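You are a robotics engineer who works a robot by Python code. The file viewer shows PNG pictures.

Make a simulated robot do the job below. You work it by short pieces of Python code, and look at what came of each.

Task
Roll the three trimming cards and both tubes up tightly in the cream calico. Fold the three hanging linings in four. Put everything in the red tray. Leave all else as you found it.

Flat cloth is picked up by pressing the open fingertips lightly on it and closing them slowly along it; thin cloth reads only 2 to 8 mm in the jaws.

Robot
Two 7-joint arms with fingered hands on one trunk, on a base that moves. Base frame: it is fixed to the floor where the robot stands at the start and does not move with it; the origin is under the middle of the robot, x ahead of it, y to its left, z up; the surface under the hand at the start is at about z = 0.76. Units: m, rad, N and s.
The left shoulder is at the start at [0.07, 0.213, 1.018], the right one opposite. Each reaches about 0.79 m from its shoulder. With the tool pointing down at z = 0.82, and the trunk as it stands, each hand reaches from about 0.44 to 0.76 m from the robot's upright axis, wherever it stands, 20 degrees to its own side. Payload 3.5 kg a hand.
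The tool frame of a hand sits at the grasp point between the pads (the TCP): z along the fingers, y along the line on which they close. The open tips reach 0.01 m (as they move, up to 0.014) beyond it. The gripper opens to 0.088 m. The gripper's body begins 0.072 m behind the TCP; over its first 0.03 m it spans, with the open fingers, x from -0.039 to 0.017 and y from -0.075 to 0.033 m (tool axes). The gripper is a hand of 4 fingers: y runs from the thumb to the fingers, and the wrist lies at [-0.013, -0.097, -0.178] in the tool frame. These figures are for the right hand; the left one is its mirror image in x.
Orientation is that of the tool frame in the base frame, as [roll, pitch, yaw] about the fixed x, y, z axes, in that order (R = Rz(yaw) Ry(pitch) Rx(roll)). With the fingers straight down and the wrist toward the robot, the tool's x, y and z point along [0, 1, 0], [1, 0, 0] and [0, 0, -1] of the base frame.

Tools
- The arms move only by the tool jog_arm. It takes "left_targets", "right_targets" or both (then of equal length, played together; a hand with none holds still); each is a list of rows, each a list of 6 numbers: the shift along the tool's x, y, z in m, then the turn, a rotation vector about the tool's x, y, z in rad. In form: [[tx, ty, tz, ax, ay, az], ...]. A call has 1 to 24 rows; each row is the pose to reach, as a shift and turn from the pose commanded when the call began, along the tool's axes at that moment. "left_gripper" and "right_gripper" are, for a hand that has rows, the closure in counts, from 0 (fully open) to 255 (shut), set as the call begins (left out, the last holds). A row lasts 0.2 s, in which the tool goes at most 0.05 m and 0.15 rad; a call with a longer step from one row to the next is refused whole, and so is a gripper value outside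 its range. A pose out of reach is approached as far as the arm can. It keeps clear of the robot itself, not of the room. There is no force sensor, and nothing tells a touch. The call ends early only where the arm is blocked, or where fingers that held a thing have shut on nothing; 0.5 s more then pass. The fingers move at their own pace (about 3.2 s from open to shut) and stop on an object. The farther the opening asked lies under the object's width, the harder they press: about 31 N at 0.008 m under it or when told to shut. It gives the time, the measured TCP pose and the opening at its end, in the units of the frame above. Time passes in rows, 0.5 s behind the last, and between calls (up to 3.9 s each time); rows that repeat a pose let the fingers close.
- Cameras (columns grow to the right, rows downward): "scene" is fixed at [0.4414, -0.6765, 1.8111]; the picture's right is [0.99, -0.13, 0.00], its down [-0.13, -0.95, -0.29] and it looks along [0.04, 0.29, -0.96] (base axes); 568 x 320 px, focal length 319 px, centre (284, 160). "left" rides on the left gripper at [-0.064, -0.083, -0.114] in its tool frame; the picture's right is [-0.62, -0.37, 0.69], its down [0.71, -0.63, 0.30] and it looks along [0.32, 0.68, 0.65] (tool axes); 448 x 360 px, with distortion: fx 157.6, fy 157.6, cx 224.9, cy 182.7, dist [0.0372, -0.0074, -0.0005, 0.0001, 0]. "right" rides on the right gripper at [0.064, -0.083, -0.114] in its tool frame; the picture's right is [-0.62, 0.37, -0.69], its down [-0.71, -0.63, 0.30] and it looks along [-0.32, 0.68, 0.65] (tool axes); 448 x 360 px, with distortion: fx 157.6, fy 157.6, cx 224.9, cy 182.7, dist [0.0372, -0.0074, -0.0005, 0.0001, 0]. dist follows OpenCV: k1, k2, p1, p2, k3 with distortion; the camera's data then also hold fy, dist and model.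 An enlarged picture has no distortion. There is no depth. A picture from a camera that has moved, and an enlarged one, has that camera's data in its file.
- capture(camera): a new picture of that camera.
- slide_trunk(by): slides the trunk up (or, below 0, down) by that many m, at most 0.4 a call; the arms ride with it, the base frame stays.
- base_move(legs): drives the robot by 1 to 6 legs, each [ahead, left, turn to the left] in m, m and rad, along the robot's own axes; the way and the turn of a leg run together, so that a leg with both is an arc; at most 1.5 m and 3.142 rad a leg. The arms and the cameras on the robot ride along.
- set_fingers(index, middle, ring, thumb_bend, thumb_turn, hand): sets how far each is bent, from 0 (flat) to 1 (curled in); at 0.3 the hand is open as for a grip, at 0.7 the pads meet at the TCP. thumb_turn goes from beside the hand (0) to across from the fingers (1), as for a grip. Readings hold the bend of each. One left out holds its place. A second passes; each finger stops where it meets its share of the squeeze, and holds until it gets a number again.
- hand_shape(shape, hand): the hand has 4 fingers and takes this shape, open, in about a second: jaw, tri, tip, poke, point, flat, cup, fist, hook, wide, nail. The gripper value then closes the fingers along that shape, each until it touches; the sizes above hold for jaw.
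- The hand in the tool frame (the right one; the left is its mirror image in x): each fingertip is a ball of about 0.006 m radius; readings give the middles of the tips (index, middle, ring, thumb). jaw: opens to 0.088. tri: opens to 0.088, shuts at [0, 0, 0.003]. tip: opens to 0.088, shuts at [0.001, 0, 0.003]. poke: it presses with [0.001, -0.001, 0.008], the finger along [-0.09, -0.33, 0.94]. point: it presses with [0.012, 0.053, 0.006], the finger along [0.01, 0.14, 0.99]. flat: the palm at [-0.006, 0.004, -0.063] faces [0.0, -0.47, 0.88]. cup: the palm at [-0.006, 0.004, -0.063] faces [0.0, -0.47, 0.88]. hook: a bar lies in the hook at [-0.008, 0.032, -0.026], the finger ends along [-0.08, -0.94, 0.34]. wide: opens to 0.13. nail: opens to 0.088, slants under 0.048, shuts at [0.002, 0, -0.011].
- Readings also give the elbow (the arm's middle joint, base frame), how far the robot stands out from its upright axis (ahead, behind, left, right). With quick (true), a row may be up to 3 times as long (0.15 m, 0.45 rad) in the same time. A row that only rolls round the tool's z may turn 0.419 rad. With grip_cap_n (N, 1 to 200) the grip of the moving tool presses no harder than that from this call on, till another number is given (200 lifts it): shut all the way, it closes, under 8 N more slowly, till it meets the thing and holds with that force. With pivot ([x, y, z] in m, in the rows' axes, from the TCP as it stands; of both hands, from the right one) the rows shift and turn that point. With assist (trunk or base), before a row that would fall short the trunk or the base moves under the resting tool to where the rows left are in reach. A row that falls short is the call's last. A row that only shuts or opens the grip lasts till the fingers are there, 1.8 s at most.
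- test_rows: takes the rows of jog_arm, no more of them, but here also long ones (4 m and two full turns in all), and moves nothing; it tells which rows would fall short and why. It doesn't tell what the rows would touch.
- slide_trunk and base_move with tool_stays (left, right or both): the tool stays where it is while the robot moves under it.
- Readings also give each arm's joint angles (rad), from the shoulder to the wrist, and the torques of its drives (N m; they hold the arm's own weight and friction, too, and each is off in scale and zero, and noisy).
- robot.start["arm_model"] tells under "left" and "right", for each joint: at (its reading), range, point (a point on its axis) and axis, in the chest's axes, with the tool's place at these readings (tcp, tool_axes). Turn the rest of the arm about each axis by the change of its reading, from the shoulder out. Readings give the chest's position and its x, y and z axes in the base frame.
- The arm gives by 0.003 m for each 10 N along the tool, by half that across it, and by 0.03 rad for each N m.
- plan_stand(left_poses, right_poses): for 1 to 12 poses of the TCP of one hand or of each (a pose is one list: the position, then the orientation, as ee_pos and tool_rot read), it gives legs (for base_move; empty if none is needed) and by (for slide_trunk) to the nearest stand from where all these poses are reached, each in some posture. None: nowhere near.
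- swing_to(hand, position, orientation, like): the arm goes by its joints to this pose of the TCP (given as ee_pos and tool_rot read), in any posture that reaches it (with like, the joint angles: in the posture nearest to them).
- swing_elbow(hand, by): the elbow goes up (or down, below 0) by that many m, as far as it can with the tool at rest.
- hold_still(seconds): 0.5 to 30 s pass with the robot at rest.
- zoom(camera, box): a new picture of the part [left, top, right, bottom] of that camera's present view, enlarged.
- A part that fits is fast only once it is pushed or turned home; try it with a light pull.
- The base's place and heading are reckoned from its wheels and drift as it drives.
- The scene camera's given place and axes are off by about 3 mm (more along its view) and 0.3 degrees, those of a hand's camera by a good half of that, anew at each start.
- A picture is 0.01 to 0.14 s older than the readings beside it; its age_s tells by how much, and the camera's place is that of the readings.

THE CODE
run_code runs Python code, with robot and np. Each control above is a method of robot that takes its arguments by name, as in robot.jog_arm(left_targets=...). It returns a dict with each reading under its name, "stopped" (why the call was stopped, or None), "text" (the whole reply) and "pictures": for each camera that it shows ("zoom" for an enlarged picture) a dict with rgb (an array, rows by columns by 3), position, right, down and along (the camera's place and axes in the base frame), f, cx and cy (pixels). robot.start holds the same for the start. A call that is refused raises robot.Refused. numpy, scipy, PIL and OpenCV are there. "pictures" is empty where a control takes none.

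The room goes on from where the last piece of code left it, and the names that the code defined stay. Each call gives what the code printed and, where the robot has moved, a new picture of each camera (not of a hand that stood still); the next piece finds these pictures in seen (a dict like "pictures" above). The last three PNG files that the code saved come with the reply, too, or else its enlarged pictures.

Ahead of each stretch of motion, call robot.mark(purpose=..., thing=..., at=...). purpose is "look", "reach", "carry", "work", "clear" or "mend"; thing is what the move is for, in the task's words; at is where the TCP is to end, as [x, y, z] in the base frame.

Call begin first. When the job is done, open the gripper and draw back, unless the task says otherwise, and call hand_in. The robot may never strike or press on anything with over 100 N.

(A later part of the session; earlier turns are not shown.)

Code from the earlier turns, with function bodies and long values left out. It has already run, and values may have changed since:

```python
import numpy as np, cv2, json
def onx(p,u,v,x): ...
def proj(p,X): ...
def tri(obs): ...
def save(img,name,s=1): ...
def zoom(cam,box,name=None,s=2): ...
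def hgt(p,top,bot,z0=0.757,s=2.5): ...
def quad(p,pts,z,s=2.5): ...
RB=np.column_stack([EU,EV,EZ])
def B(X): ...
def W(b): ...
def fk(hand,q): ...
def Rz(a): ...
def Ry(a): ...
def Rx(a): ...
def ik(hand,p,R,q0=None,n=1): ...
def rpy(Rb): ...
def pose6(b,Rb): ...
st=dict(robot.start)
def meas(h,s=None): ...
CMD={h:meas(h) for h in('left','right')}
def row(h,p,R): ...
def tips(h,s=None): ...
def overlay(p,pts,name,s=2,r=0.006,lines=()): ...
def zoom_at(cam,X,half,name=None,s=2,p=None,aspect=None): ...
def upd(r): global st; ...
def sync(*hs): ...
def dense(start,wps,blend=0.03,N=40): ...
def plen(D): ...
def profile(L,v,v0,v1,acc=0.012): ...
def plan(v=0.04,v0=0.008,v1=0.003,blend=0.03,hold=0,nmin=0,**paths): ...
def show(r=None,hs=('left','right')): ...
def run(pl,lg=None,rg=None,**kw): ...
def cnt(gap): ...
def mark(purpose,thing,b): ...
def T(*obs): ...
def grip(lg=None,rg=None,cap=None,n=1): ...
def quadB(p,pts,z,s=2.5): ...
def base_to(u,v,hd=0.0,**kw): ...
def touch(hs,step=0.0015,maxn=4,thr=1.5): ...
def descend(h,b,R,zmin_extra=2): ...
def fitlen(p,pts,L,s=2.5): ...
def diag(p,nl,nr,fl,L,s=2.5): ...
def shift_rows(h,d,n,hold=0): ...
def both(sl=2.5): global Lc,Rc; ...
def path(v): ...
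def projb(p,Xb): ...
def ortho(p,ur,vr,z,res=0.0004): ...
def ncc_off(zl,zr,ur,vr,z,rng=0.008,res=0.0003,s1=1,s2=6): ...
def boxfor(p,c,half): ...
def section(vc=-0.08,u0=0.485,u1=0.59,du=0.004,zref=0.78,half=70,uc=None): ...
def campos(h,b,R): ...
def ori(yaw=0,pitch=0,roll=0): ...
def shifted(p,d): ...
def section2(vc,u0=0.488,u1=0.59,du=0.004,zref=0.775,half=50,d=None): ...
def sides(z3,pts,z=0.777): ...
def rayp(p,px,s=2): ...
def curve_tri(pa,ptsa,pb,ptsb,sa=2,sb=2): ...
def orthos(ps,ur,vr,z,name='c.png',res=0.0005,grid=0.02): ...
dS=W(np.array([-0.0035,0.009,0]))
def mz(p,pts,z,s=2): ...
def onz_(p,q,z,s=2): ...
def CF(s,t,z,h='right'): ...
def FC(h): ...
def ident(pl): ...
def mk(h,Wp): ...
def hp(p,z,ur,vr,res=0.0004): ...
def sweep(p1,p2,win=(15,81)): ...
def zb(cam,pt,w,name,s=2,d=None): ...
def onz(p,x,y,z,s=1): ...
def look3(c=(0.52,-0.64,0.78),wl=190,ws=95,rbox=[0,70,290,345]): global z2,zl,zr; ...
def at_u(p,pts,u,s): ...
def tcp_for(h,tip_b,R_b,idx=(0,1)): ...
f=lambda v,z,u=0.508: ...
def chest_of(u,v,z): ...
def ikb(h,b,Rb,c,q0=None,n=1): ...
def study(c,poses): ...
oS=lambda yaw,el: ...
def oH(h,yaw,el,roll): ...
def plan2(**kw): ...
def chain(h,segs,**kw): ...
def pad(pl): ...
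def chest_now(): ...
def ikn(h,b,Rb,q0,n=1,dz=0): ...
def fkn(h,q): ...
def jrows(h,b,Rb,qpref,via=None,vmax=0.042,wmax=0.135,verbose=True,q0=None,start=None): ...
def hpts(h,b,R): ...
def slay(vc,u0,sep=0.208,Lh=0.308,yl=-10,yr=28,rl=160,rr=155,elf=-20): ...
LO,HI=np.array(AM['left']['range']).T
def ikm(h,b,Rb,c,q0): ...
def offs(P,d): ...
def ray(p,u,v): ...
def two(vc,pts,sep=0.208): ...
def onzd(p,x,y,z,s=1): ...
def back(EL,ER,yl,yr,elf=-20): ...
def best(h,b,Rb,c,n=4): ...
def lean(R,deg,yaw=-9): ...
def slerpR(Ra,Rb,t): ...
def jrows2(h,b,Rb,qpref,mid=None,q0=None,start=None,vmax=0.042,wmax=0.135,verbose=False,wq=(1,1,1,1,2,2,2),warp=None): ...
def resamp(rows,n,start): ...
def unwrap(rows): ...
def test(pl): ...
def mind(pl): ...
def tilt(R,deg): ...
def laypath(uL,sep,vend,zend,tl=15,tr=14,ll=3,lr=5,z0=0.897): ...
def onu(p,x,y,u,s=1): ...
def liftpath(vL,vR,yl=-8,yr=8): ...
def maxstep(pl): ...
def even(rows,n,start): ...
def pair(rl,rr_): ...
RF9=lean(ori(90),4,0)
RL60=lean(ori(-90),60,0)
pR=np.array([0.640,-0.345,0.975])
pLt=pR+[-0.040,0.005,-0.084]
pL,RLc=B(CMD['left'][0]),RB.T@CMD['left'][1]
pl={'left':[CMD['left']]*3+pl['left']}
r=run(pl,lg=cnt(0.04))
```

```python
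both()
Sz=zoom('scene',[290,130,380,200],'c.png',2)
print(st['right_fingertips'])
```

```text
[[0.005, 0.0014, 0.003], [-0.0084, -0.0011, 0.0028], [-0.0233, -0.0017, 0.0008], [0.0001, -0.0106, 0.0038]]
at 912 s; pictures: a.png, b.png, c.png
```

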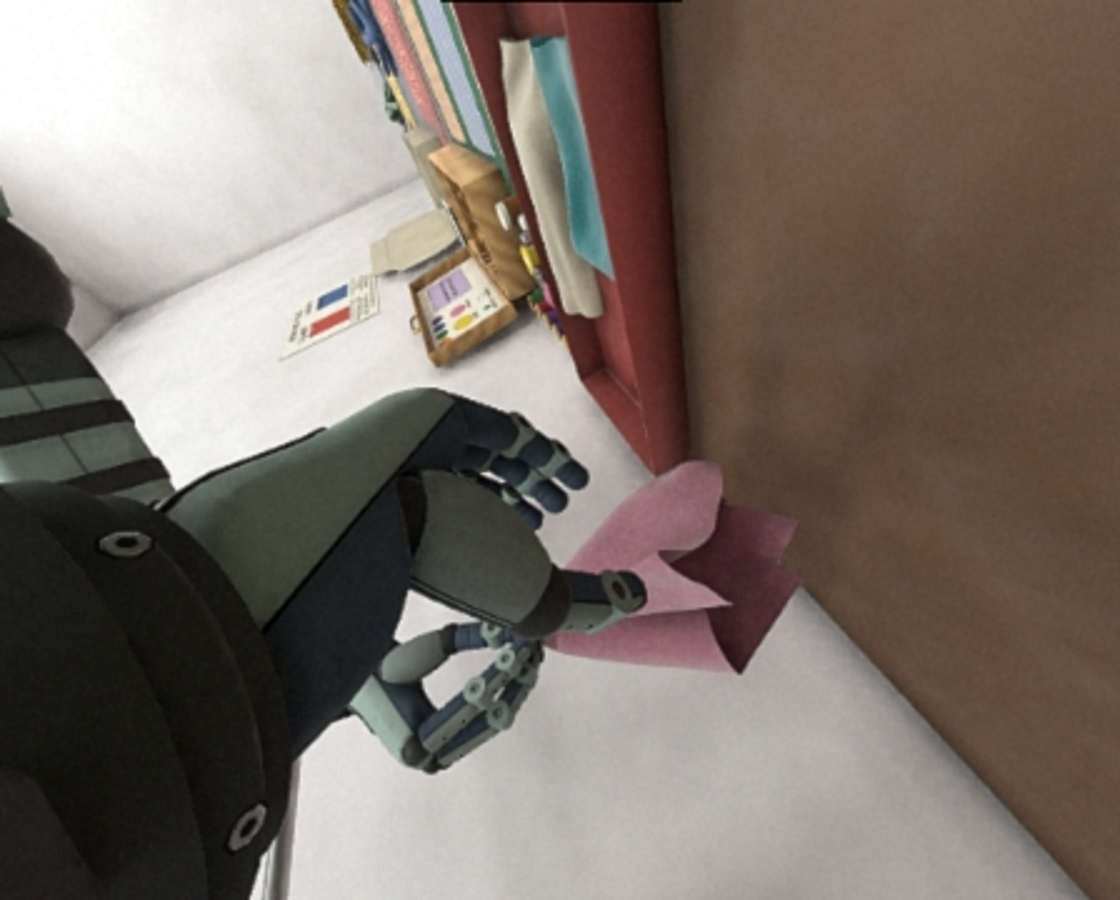

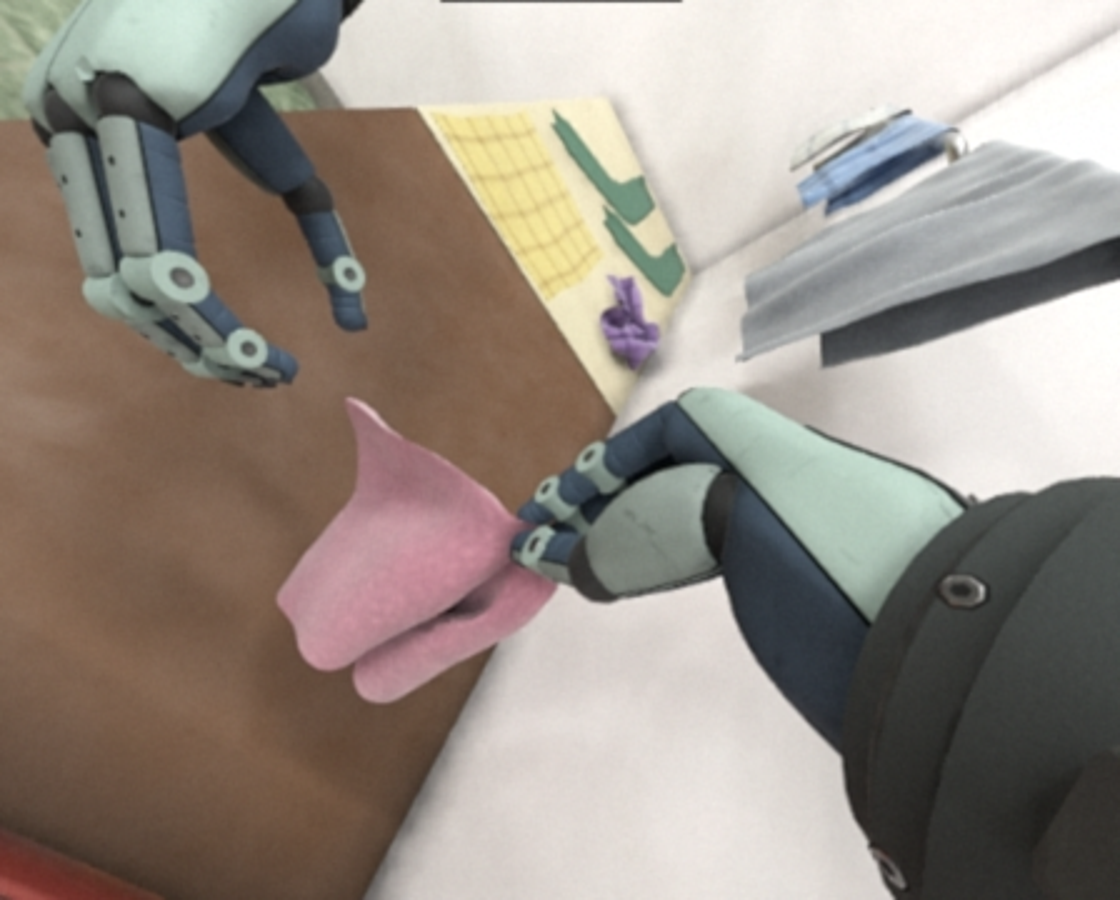

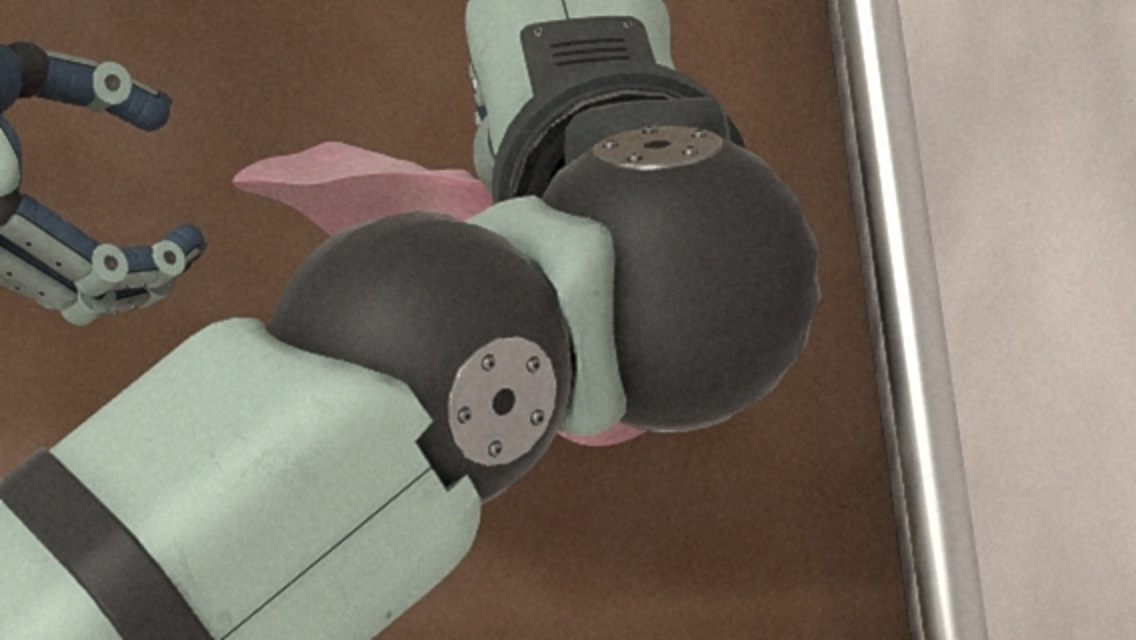

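```python
Zl=zoom('left',[210,175,335,280],'a.png',2.5)
Zr=zoom('right',[95,145,240,290],'b.png',2.5)
print(Zl['rgb'].shape)
```

```text
(358, 448, 3)
at 912 s; pictures: a.png, b.png
```

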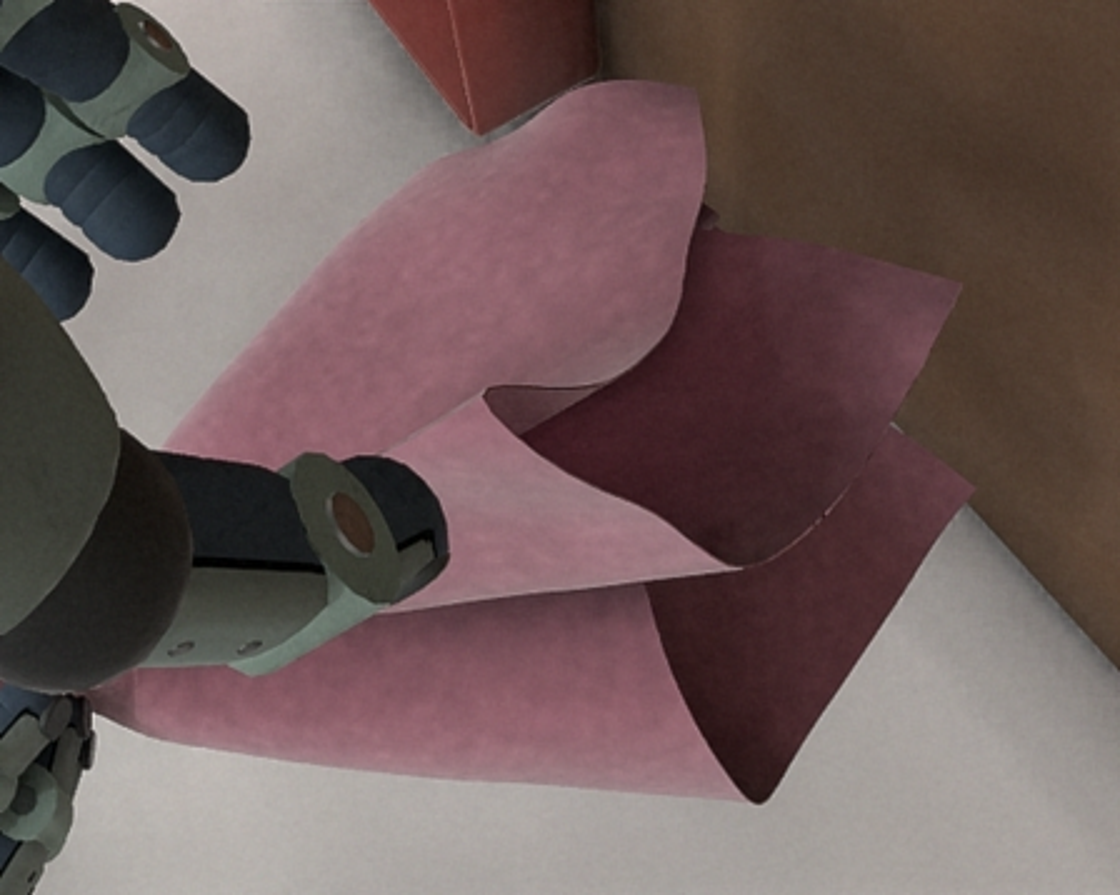

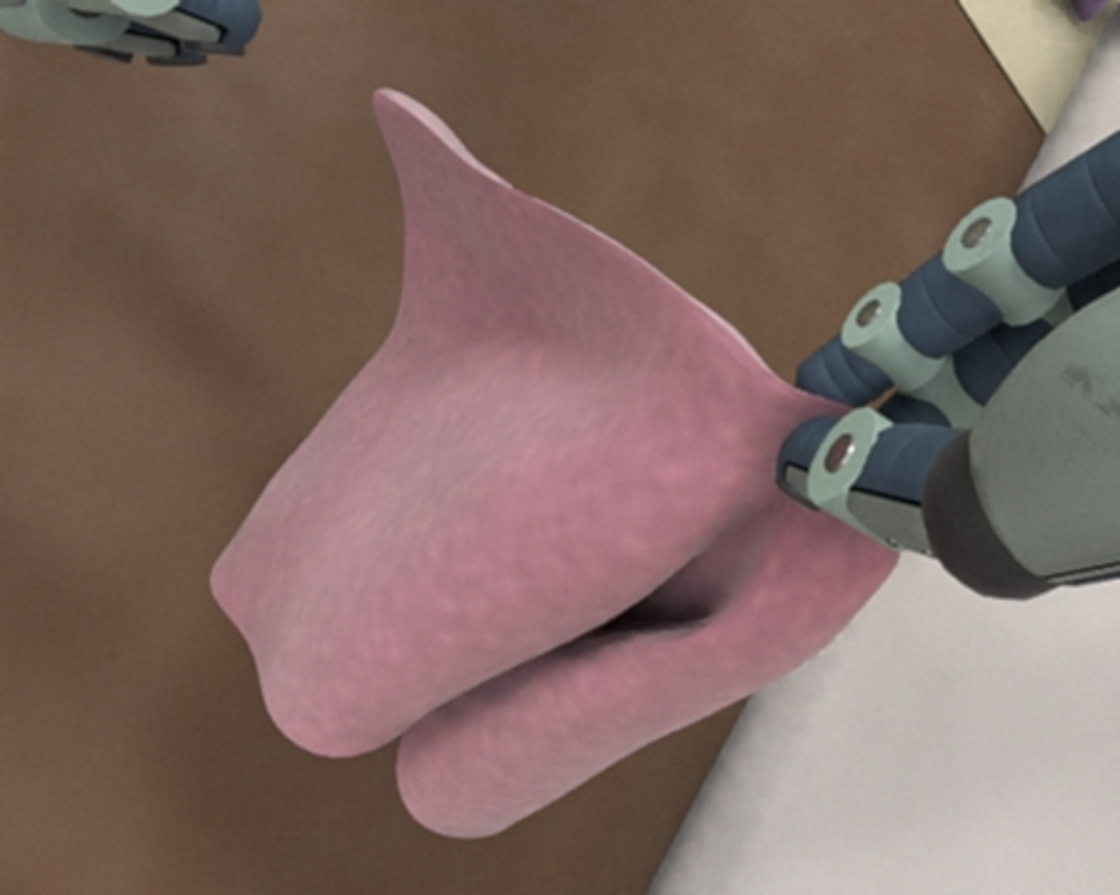

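```python
print('beak',T((Zl,483,393,2.5),(Zr,378,92,2.5),(shifted(Sz,dS),234,181,2)))
print('A right',T((Zl,697,90,2.5),(Zr,211,580,2.5)))
def onsph(p,x,y,c,r_,s):
    o,d=ray(p,x/s,y/s);o=B(o);d=RB.T@d;t=(c-o)@d;q=np.linalg.norm(o+d*t-c)
    return ([(o+d*(t+k*np.sqrt(r_*r_-q*q))).round(3) for k in (-1,1)] if r_>q else ('miss',round(q,3),(o+d*t).round(3)))
pR=B(meas('right')[0])
for xy in ((962,285),(975,490),(760,803),(742,568)):
    print(xy,[onsph(Zl,*xy,pR,r_,2.5) for r_ in (0.12,0.175,0.205)])
c=chest_of(-0.075,-0.335,1.038);qn=np.array(st['right_joint angles'])
for b in ((0.56,-0.32,1.09),(0.58,-0.35,1.09)):
    for yaw,ln in ((90,10),(90,30),(70,20),(45,20)):
        e,q,m,j=ikm('right',b,lean(ori(yaw),ln,0),c,qn);print(b,yaw,ln,round(e,4),q.round(2),round(m,2),j,(fk('right',q)[2][[3,5]]+c).round(2).tolist())
```

```text
beak (array([ 0.5552, -0.3103,  0.8828]), array([0.0003, 0.0021, 0.0019]))
A right (array([ 0.6193, -0.3779,  0.8031]), array([0.0037, 0.0037]))
(962, 285) [('miss', np.float64(0.176), array([ 0.577, -0.301,  0.817])), ('miss', np.float64(0.176), array([ 0.577, -0.301,  0.817])), [array([ 0.487, -0.269,  0.861]), array([ 0.667, -0.334,  0.773])]]
(975, 490) [('miss', np.float64(0.165), array([ 0.596, -0.284,  0.828])), [array([ 0.544, -0.271,  0.848]), array([ 0.648, -0.296,  0.808])], [array([ 0.486, -0.257,  0.871]), array([ 0.706, -0.31 ,  0.785])]]
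(760, 803) [('miss', np.float64(0.128), array([ 0.634, -0.271,  0.87 ])), [array([ 0.518, -0.253,  0.888]), array([ 0.75 , -0.288,  0.853])], [array([ 0.478, -0.247,  0.894]), array([ 0.79 , -0.294,  0.847])]]
(742, 568) [('miss', np.float64(0.132), array([ 0.624, -0.297,  0.854])), [array([ 0.515, -0.268,  0.879]), array([ 0.732, -0.326,  0.828])], [array([ 0.476, -0.257,  0.888]), array([ 0.772, -0.337,  0.819])]]
(0.56, -0.32, 1.09) 90 10 0.0086 [ 2.05 -0.15  0.69  0.21 -0.   -1.48 -1.27] 0.18 4 [[0.26, -0.48, 1.15], [0.53, -0.42, 1.26]]
(0.56, -0.32, 1.09) 90 30 0.0 [ 2.28  0.11  1.02  0.93  0.54 -0.8  -1.87] 0.51 2 [[0.23, -0.55, 1.22], [0.48, -0.42, 1.25]]
(0.56, -0.32, 1.09) 70 20 0.0 [ 2.27  0.11  1.07  0.93  0.63 -0.7  -1.54] 0.51 2 [[0.23, -0.55, 1.22], [0.48, -0.42, 1.25]]
(0.56, -0.32, 1.09) 45 20 0.0 [ 2.26  0.19  1.25  1.15  0.82 -0.25 -1.21] 0.59 2 [[0.23, -0.57, 1.22], [0.44, -0.4, 1.24]]
(0.58, -0.35, 1.09) 90 10 0.0174 [ 2.04 -0.1   0.68  0.2  -0.   -1.48 -1.32] 0.17 4 [[0.27, -0.5, 1.15], [0.54, -0.45, 1.26]]
(0.58, -0.35, 1.09) 90 30 0.0 [ 2.27  0.11  0.89  0.85  0.4  -0.9  -1.82] 0.52 2 [[0.24, -0.56, 1.22], [0.5, -0.45, 1.25]]
(0.58, -0.35, 1.09) 70 20 0.0 [ 2.27  0.12  0.94  0.85  0.5  -0.81 -1.51] 0.52 2 [[0.24, -0.56, 1.22], [0.5, -0.45, 1.25]]
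(0.58, -0.35, 1.09) 45 20 0.0 [ 2.32  0.2   1.05  1.12  0.65 -0.37 -1.16] 0.6 2 [[0.22, -0.58, 1.23], [0.46, -0.43, 1.24]]
at 912 s; pictures: none, as the robot has not moved
```

```python
Zl_old,pR_old=Zl,pR.copy()
c=chest_now()[0]
for yaw,el in ((-60,0),(-75,0),(-90,0),(-75,15)):
    Rb=oH('left',yaw,el,90);rng=np.random.default_rng(1)
    for k in range(3):
        e,q,m,j=ikm('left',(0.54,-0.24,0.875),Rb,c,np.array([1.4,0.9,1.5,2.0,0,0.5,0]) if k==0 else rng.uniform(LO+0.3,HI-0.3))
        if e<0.003: print(yaw,el,q.round(2),round(m,2),j,(fk('left',q)[2][[3,5]]+c).round(2).tolist())
print(oH('left',-75,0,90).round(2))
```

```text
-60 0 [ 1.2   1.33  1.06  2.22 -0.88  0.25 -0.59] 0.29 4 [[0.22, 0.06, 0.99], [0.37, -0.13, 0.86]]
-60 0 [-0.03 -0.02 -2.51  2.21  1.11  0.3  -1.04] 0.05 3 [[0.15, -0.21, 0.74], [0.37, -0.13, 0.86]]
-75 0 [ 1.73  1.28  0.53  2.06 -0.82 -0.05 -0.33] 0.46 4 [[0.23, 0.05, 1.03], [0.4, -0.09, 0.86]]
-75 0 [ 0.07  0.2  -2.55  2.01  1.26  0.07 -0.95] 0.02 3 [[0.18, -0.15, 0.75], [0.4, -0.09, 0.86]]
-90 0 [ 1.16  1.35  1.35  1.87 -0.45 -0.45 -0.29] 0.64 4 [[0.21, 0.06, 1.0], [0.44, -0.06, 0.86]]
-75 15 [ 0.82  1.26  1.45  1.94 -0.87 -0.21 -0.29] 0.57 4 [[0.22, 0.05, 0.96], [0.4, -0.1, 0.82]]
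-75 15 [ 0.04  0.08 -2.52  1.9   1.2  -0.11 -1.  ] 0.04 3 [[0.17, -0.18, 0.75], [0.4, -0.1, 0.82]]
[[ 0.    0.97  0.26]
 [ 0.    0.26 -0.97]
 [-1.    0.   -0.  ]]
at 912 s; pictures: none, as the robot has not moved
```

```python
RLs=oH('left',-75,0,90);preL=np.array([0.53,-0.215,0.875])
rl,_=jrows2('left',preL,RLs,np.array([1.4,1.3,1.0,2.05,-0.7,-0.05,-0.33]),mid=(0.51,-0.25,0.895),verbose=True)
for n in range(len(rl)-2,60):
    rl2=even(rl,n,CMD['left'])
    if maxstep({'left':rl2})[0,1]<0.138: break
dR=np.array([-0.06,0,0.05]);rr_=[CMD['right']]*(n-8)+even(shift_rows('right',dR,4),8,CMD['right'])
pl={'left':rl2,'right':rr_};r=test(pl);print(min(mind(pl)));assert 'every row' in r['text']
mark('mend','pink lining',preL)
r=run(pl)
```

```text
left e 0.0000 q1 [ 1.4   1.45  0.97  2.06 -0.64 -0.17 -0.36] n 24
  tcp [ 0.524 -0.317  0.906] cam [ 0.391 -0.237  0.908] wrist [ 0.38 -0.22  1.01] elbow [0.26 0.04 1.03] [ 1.52  1.23  1.63  2.48  0.47  0.49 -2.53]
  tcp [ 0.517 -0.298  0.904] cam [ 0.375 -0.237  0.911] wrist [ 0.37 -0.19  1.  ] elbow [0.22 0.06 1.03] [ 1.52  1.35  1.57  2.48  0.35  0.41 -2.27]
  tcp [ 0.513 -0.28   0.901] cam [ 0.366 -0.236  0.921] wrist [ 0.37 -0.17  0.99] elbow [0.19 0.07 1.03] [ 1.52  1.46  1.5   2.46  0.21  0.33 -2.  ]
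  tcp [ 0.51  -0.263  0.898] cam [ 0.364 -0.23   0.934] wrist [ 0.37 -0.14  0.98] elbow [0.17 0.07 1.03] [ 1.5   1.54  1.41  2.42  0.07  0.24 -1.73]
  tcp [ 0.51  -0.249  0.895] cam [ 0.368 -0.216  0.946] wrist [ 0.37 -0.12  0.96] elbow [0.15 0.07 1.03] [ 1.47  1.59  1.32  2.38 -0.08  0.15 -1.45]
  tcp [ 0.512 -0.236  0.89 ] cam [ 0.377 -0.194  0.954] wrist [ 0.37 -0.1   0.93] elbow [0.15 0.07 1.02] [ 1.45  1.6   1.22  2.31 -0.24  0.05 -1.15]
  tcp [ 0.518 -0.225  0.884] cam [ 0.393 -0.165  0.954] wrist [ 0.38 -0.08  0.9 ] elbow [0.16 0.07 1.02] [ 1.42  1.56  1.1   2.21 -0.42 -0.05 -0.8 ]
  tcp [ 0.526 -0.217  0.878] cam [ 0.412 -0.136  0.944] wrist [ 0.39 -0.07  0.87] elbow [0.18 0.07 1.01] [ 1.4   1.49  1.01  2.1  -0.58 -0.14 -0.48]
  tcp [ 0.53  -0.215  0.875] cam [ 0.42  -0.126  0.939] wrist [ 0.39 -0.07  0.86] elbow [0.19 0.07 1.01] [ 1.4   1.45  0.97  2.06 -0.64 -0.17 -0.36]
23 rows: every row is in reach
0.138
left B [ 0.529  -0.2151  0.8745] err mm [-1.  -0.1 -0.5] rot [-0.1 -0.1  0.1] gap 0.0384 q [ 1.19  1.47  1.2   2.06 -0.61 -0.18 -0.38]
right B [ 0.5788 -0.3448  1.0254] err mm [-1.2  0.2  0.4] rot [ 0.1 -0.   0.3] gap 0.0 q [ 2.26  0.04  1.11  1.15  0.53 -0.9  -1.45]
t 917.4 chest [0.0268, -0.443, 1.0383] stopped None
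at 917 s; pictures: scene, right, left
```

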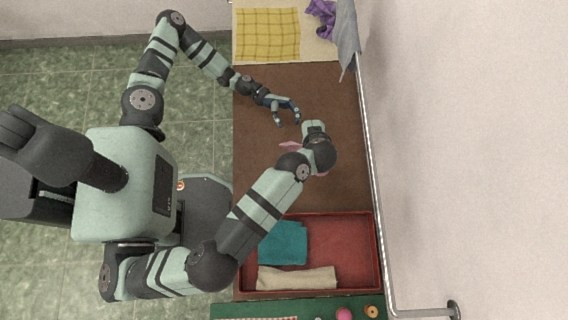

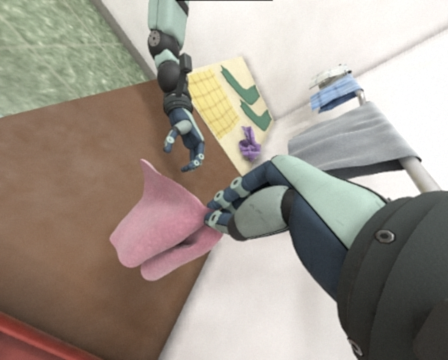

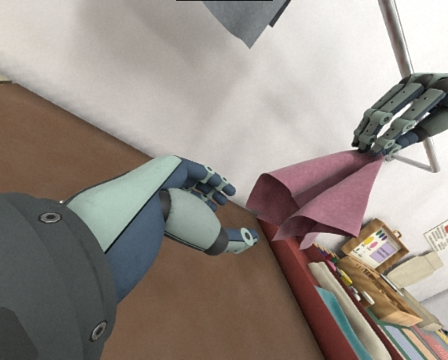

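```python
both()
Zl=zb('left',(0.56,-0.32,0.88),170,'c.png',2.5)
```

```text
at 919 s; pictures: a.png, b.png, c.png
```

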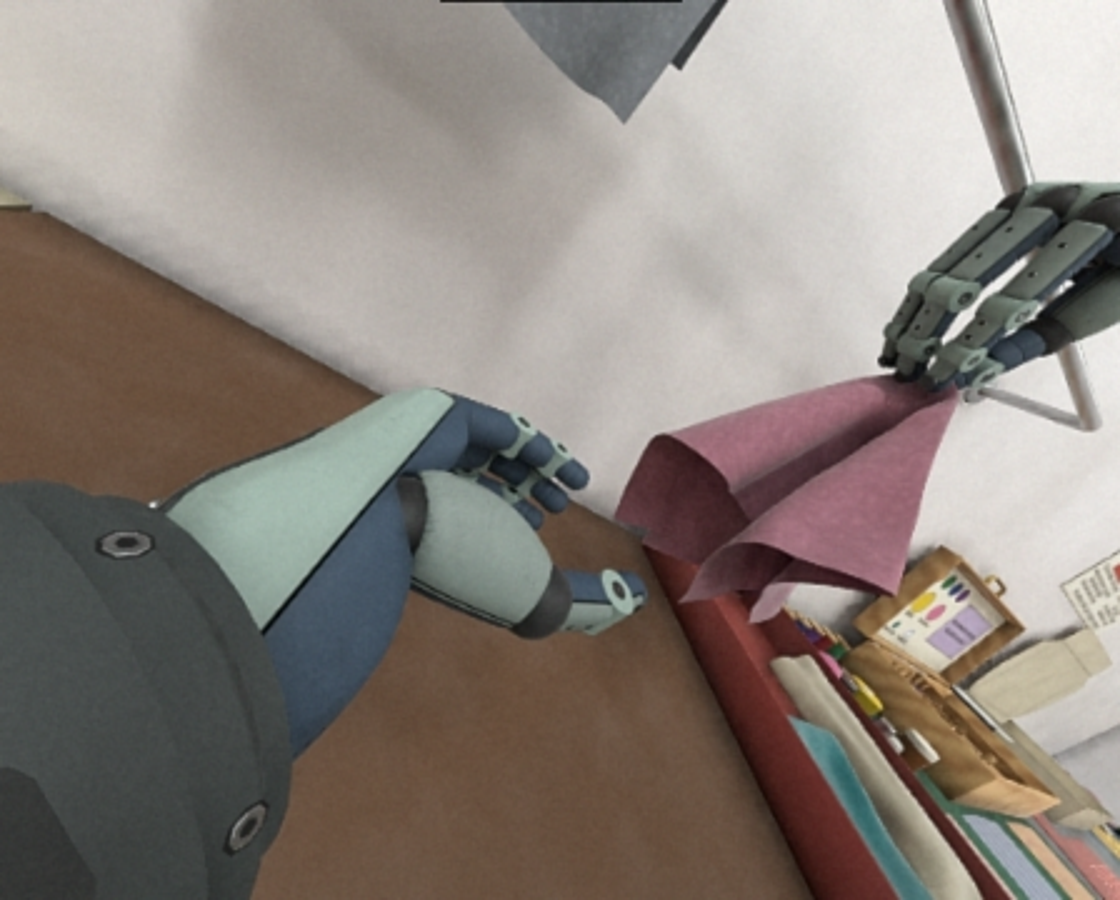

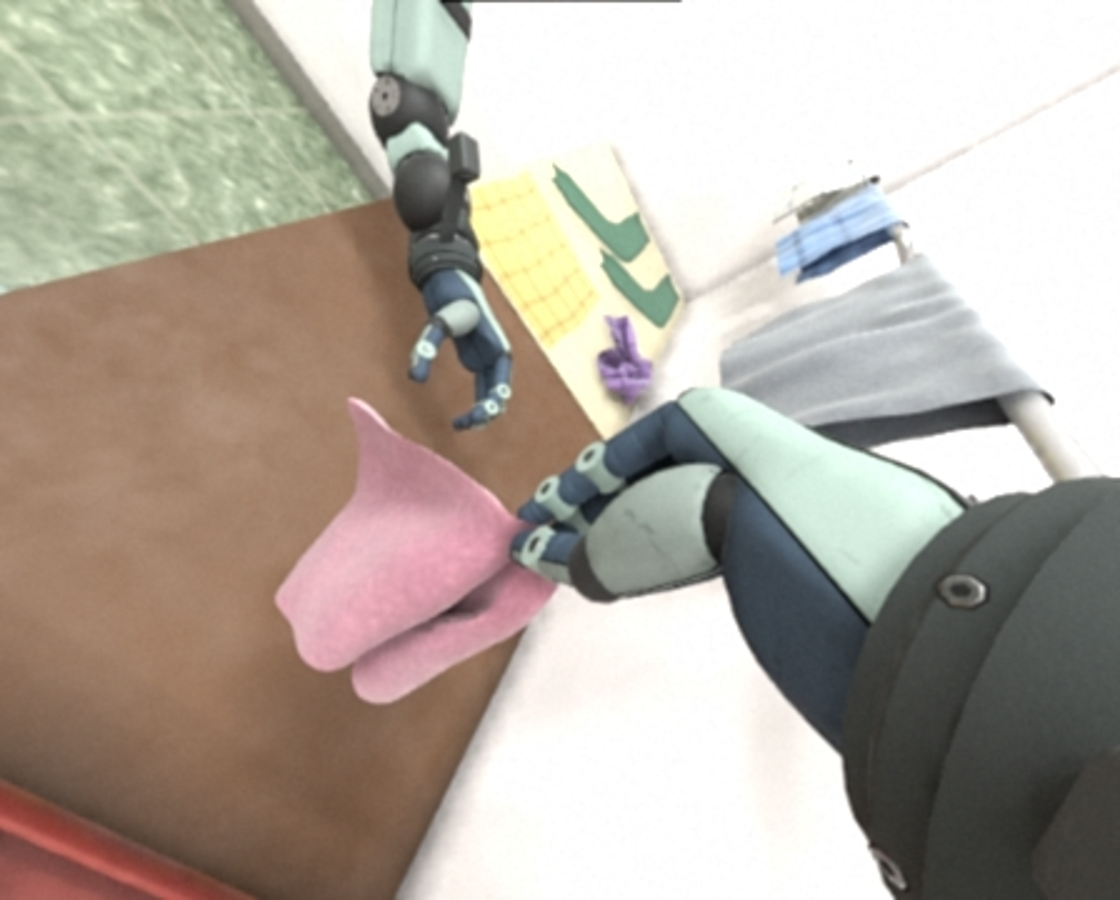

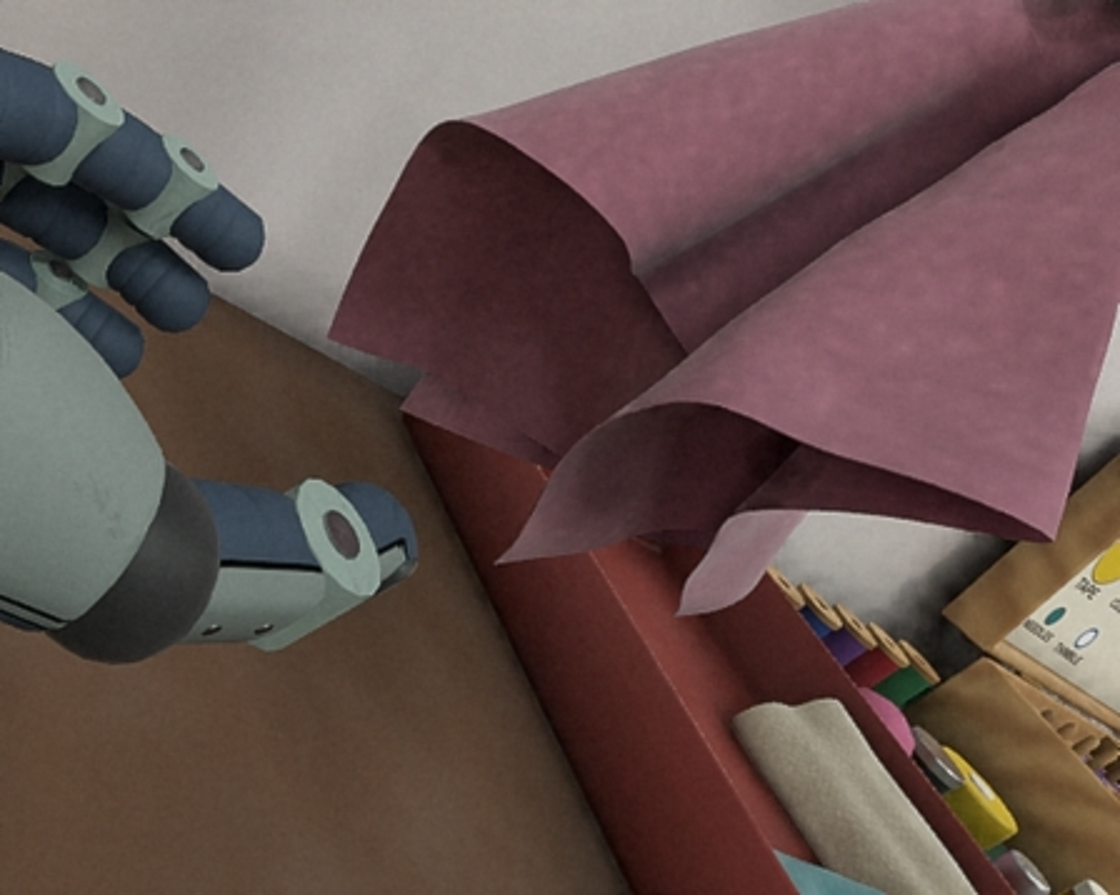

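```python
pR=B(meas('right')[0]);Zo=shifted(Zl_old,W(pR-pR_old))
print('beak',T((Zo,483,393,2.5),(Zl,1054,541,2.5)))
print('A left',T((Zo,962,285,2.5),(Zl,497,564,2.5)))
print('A right',T((Zo,697,90,2.5),(Zl,678,615,2.5)))
print('B left',T((Zo,975,490,2.5),(Zl,328,337,2.5)))
print('B vertex',T((Zo,760,803,2.5),(Zl,450,120,2.5)))
def match(p1,xy,p2,curve,s=2.5):
    C=np.array(curve,float);t=np.linspace(0,len(C)-1,200);D=np.c_[np.interp(t,np.arange(len(C)),C[:,0]),np.interp(t,np.arange(len(C)),C[:,1])]
    o=[T((p1,*xy,s),(p2,*d,s)) for d in D];e=np.array([x[1].max() for x in o]);i=e.argmin();return o[i][0].round(4),e[i].round(4),D[i].round(0)
hem=[(497,564),(520,527),(548,480),(580,440),(620,412),(680,401),(730,407),(800,442),(920,485),(1054,541)]
for xy in ((930,355),(890,425),(820,520),(742,568),(650,510)): print('hem',xy,match(Zo,xy,Zl,hem))
edge=[(497,564),(540,557),(590,548),(640,535),(680,530),(715,537)]
for xy in ((900,272),(830,255),(770,238)): print('side',xy,match(Zo,xy,Zl,edge))
```

```text
beak (array([ 0.4941, -0.311 ,  0.9317]), array([0.0009, 0.0009]))
A left (array([ 0.5505, -0.3144,  0.8495]), array([0.0005, 0.0005]))
A right (array([ 0.5475, -0.3674,  0.8595]), array([0.0003, 0.0003]))
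B left (array([ 0.6344, -0.3081,  0.8378]), array([0.001, 0.001]))
B vertex (array([ 0.624 , -0.2788,  0.9102]), array([0.0024, 0.0024]))
hem (930, 355) (array([ 0.5489, -0.3069,  0.8629]), np.float64(0.0), array([525., 519.]))
hem (890, 425) (array([ 0.548 , -0.3006,  0.8756]), np.float64(0.0), array([553., 473.]))
hem (820, 520) (array([ 0.5428, -0.2925,  0.8949]), np.float64(0.0001), array([616., 415.]))
hem (742, 568) (array([ 0.5268, -0.2877,  0.912 ]), np.float64(0.0), array([726., 407.]))
hem (650, 510) (array([ 0.5089, -0.2938,  0.9211]), np.float64(0.0), array([866., 466.]))
side (900, 272) (array([ 0.5489, -0.3204,  0.8566]), np.float64(0.0), array([543., 557.]))
side (830, 255) (array([ 0.5493, -0.3287,  0.8629]), np.float64(0.0), array([587., 549.]))
side (770, 238) (array([ 0.5512, -0.3372,  0.8678]), np.float64(0.0), array([622., 540.]))
at 919 s; pictures: none, as the robot has not moved
```

```python
dz=0.04;G1=np.array([0.549,-0.317,0.869+dz]);RLg=oH('left',-84,20,90)
zd=RLg[:,2]
pl=plan(v=0.018,v0=0.006,v1=0.003,blend=0.02,left=[(G1-zd*0.05,RLg),(G1,RLg)])
n=len(pl['left']);pl['right']=even(shift_rows('right',np.array([0,0,dz]),3),6,CMD['right']);pl=pad(pl)
r=test(pl);print(min(mind(pl)),maxstep(pl));assert 'every row' in r['text']
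mark('mend','pink lining',G1)
r=run(pl)
print(fkn('left',np.array(st['left_joint angles']))[2][3:].round(3))
both()
Zl=zb('left',G1,130,'c.png',2.5)
```

```text
11 rows: every row is in reach
0.161 [[0.016 0.055]
 [0.01  0.   ]]
left B [ 0.5482 -0.3161  0.9095] err mm [-0.8  0.9  0.5] rot [0.2 0.  0.3] gap 0.0384 q [ 1.12  1.09  1.21  1.96 -0.9  -0.15 -0.23]
right B [ 0.579  -0.3442  1.0655] err mm [-1.   0.8  0.5] rot [ 0.1  0.1 -0.1] gap 0.0 q [ 2.33  0.    1.09  1.03  0.54 -1.02 -1.42]
t 921.3 chest [0.0271, -0.4433, 1.0383] stopped None
[[ 0.272  0.024  0.958]
 [ 0.375 -0.121  0.823]
 [ 0.432 -0.163  0.838]
 [ 0.469 -0.201  0.853]]
at 921 s; pictures: scene, right, left, a.png, b.png, c.png
```

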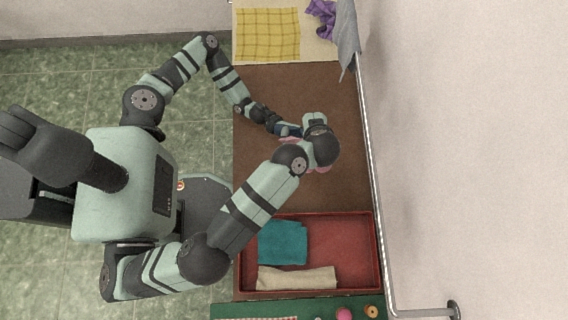

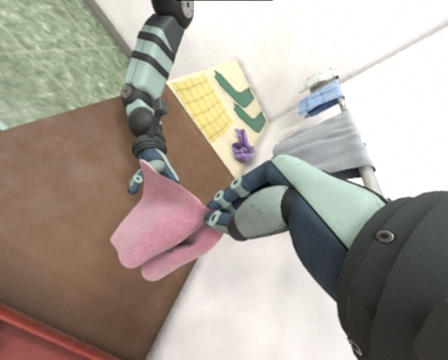

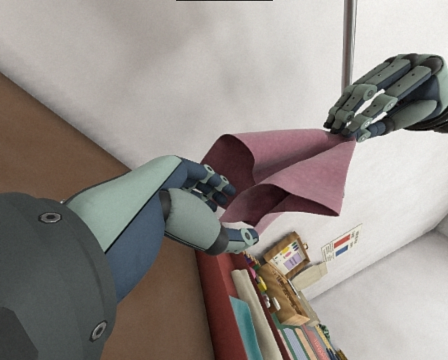

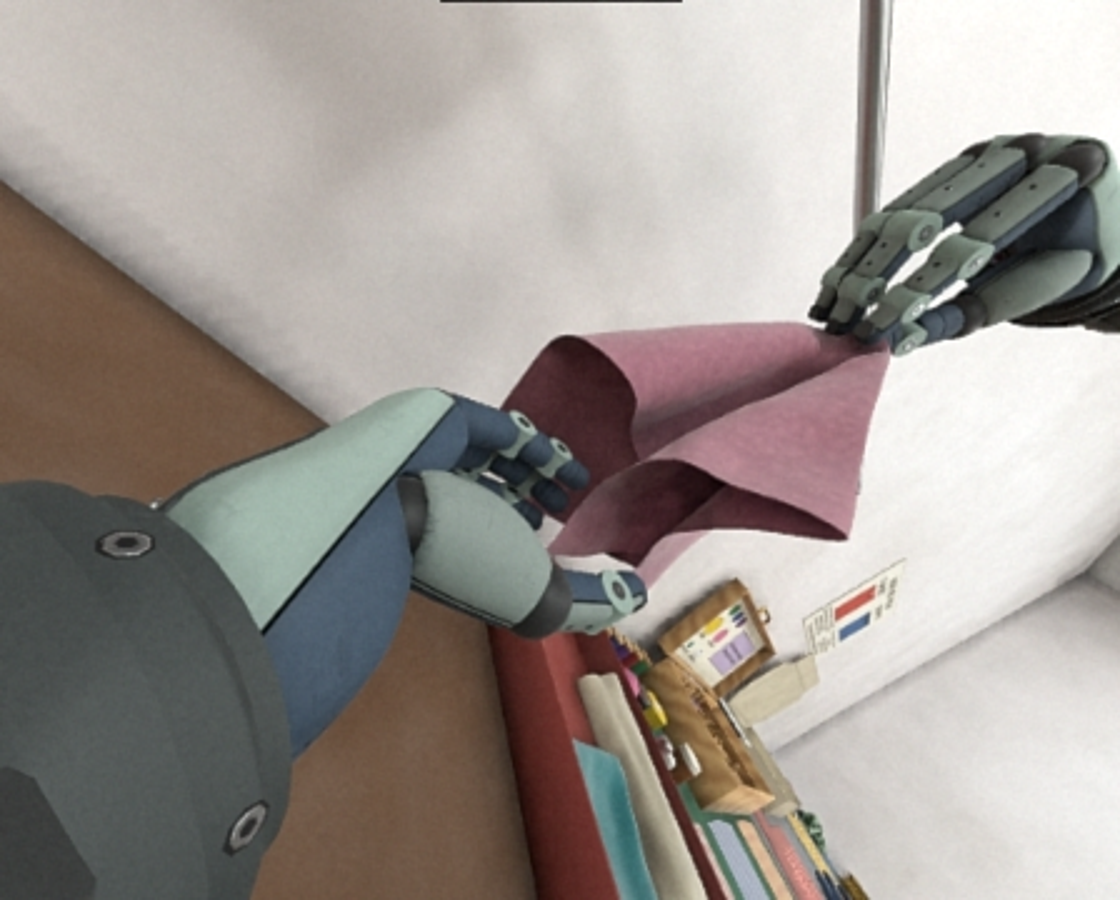

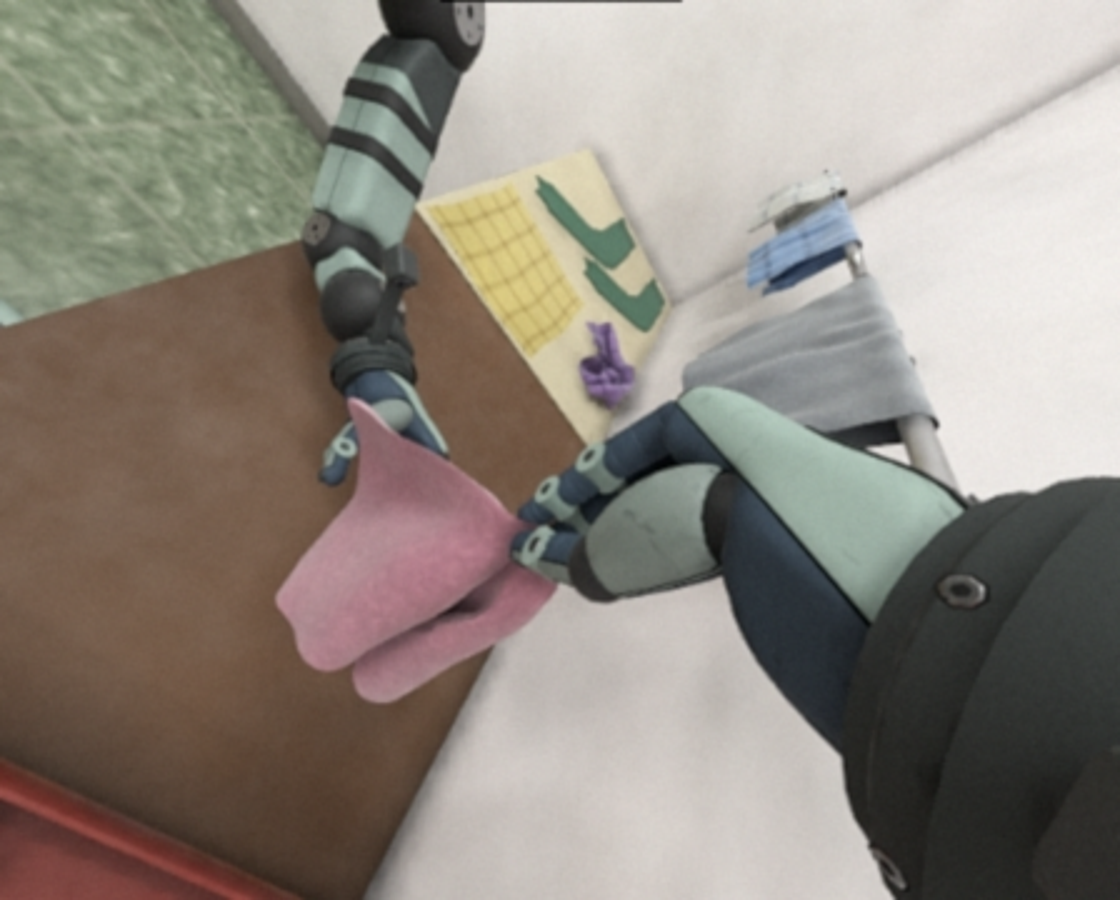

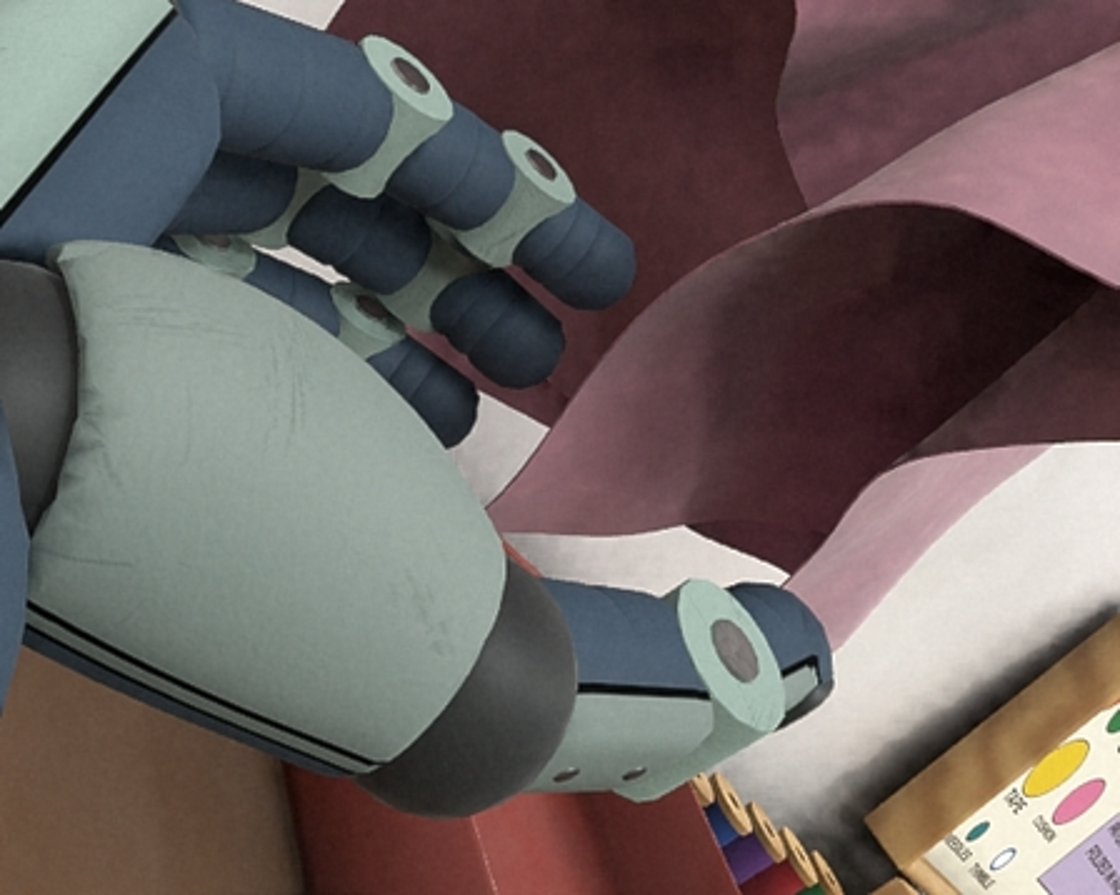

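```python
r=grip(lg=255,cap=7,n=2)
both()
Zl=zb('left',G1,110,'c.png',2)
RLh=ori(0,35,0)
H1=np.array([0.53,-0.225,1.05]);H2=np.array([0.53,-0.27,1.16])
pl=plan(v=0.035,v0=0.008,v1=0.006,blend=0.05,left=[((0.54,-0.25,0.96),oH('left',-70,-5,80)),(H1,oH('left',-40,-35,50)),(H2,RLh)]);r=test(pl);print(maxstep(pl))
print([round(float(np.linalg.norm(a[0]-CMD['right'][0])),3) for a in pl['left']])
```

```text
left B [ 0.5484 -0.3159  0.9092] err mm [-0.6  1.1  0.2] rot [0.2 0.  0.3] gap 0.0 q [ 1.12  1.09  1.21  1.96 -0.9  -0.15 -0.23]
t 923.7 chest [0.0271, -0.4432, 1.0383] stopped None
  tips [[-0.0045, 0.0022, 0.004], [0.0087, 0.0011, 0.0041], [0.0225, -0.0001, 0.0002], [0.0007, -0.0055, 0.0036]] [0.69, 0.71, 0.72, 0.7, 1.0]
20 rows: left hand would fall short: row 12, 13 (row 12: joint 4 at its end; short by 0.015 m and 0.122 rad; another posture of the arm reaches the last pose)
[[0.02  0.116]]
[0.159, 0.154, 0.149, 0.147, 0.145, 0.143, 0.138, 0.134, 0.131, 0.129, 0.129, 0.128, 0.124, 0.119, 0.117, 0.118, 0.121, 0.125, 0.129, 0.131]
at 924 s; pictures: scene, left, a.png, b.png, c.png
```

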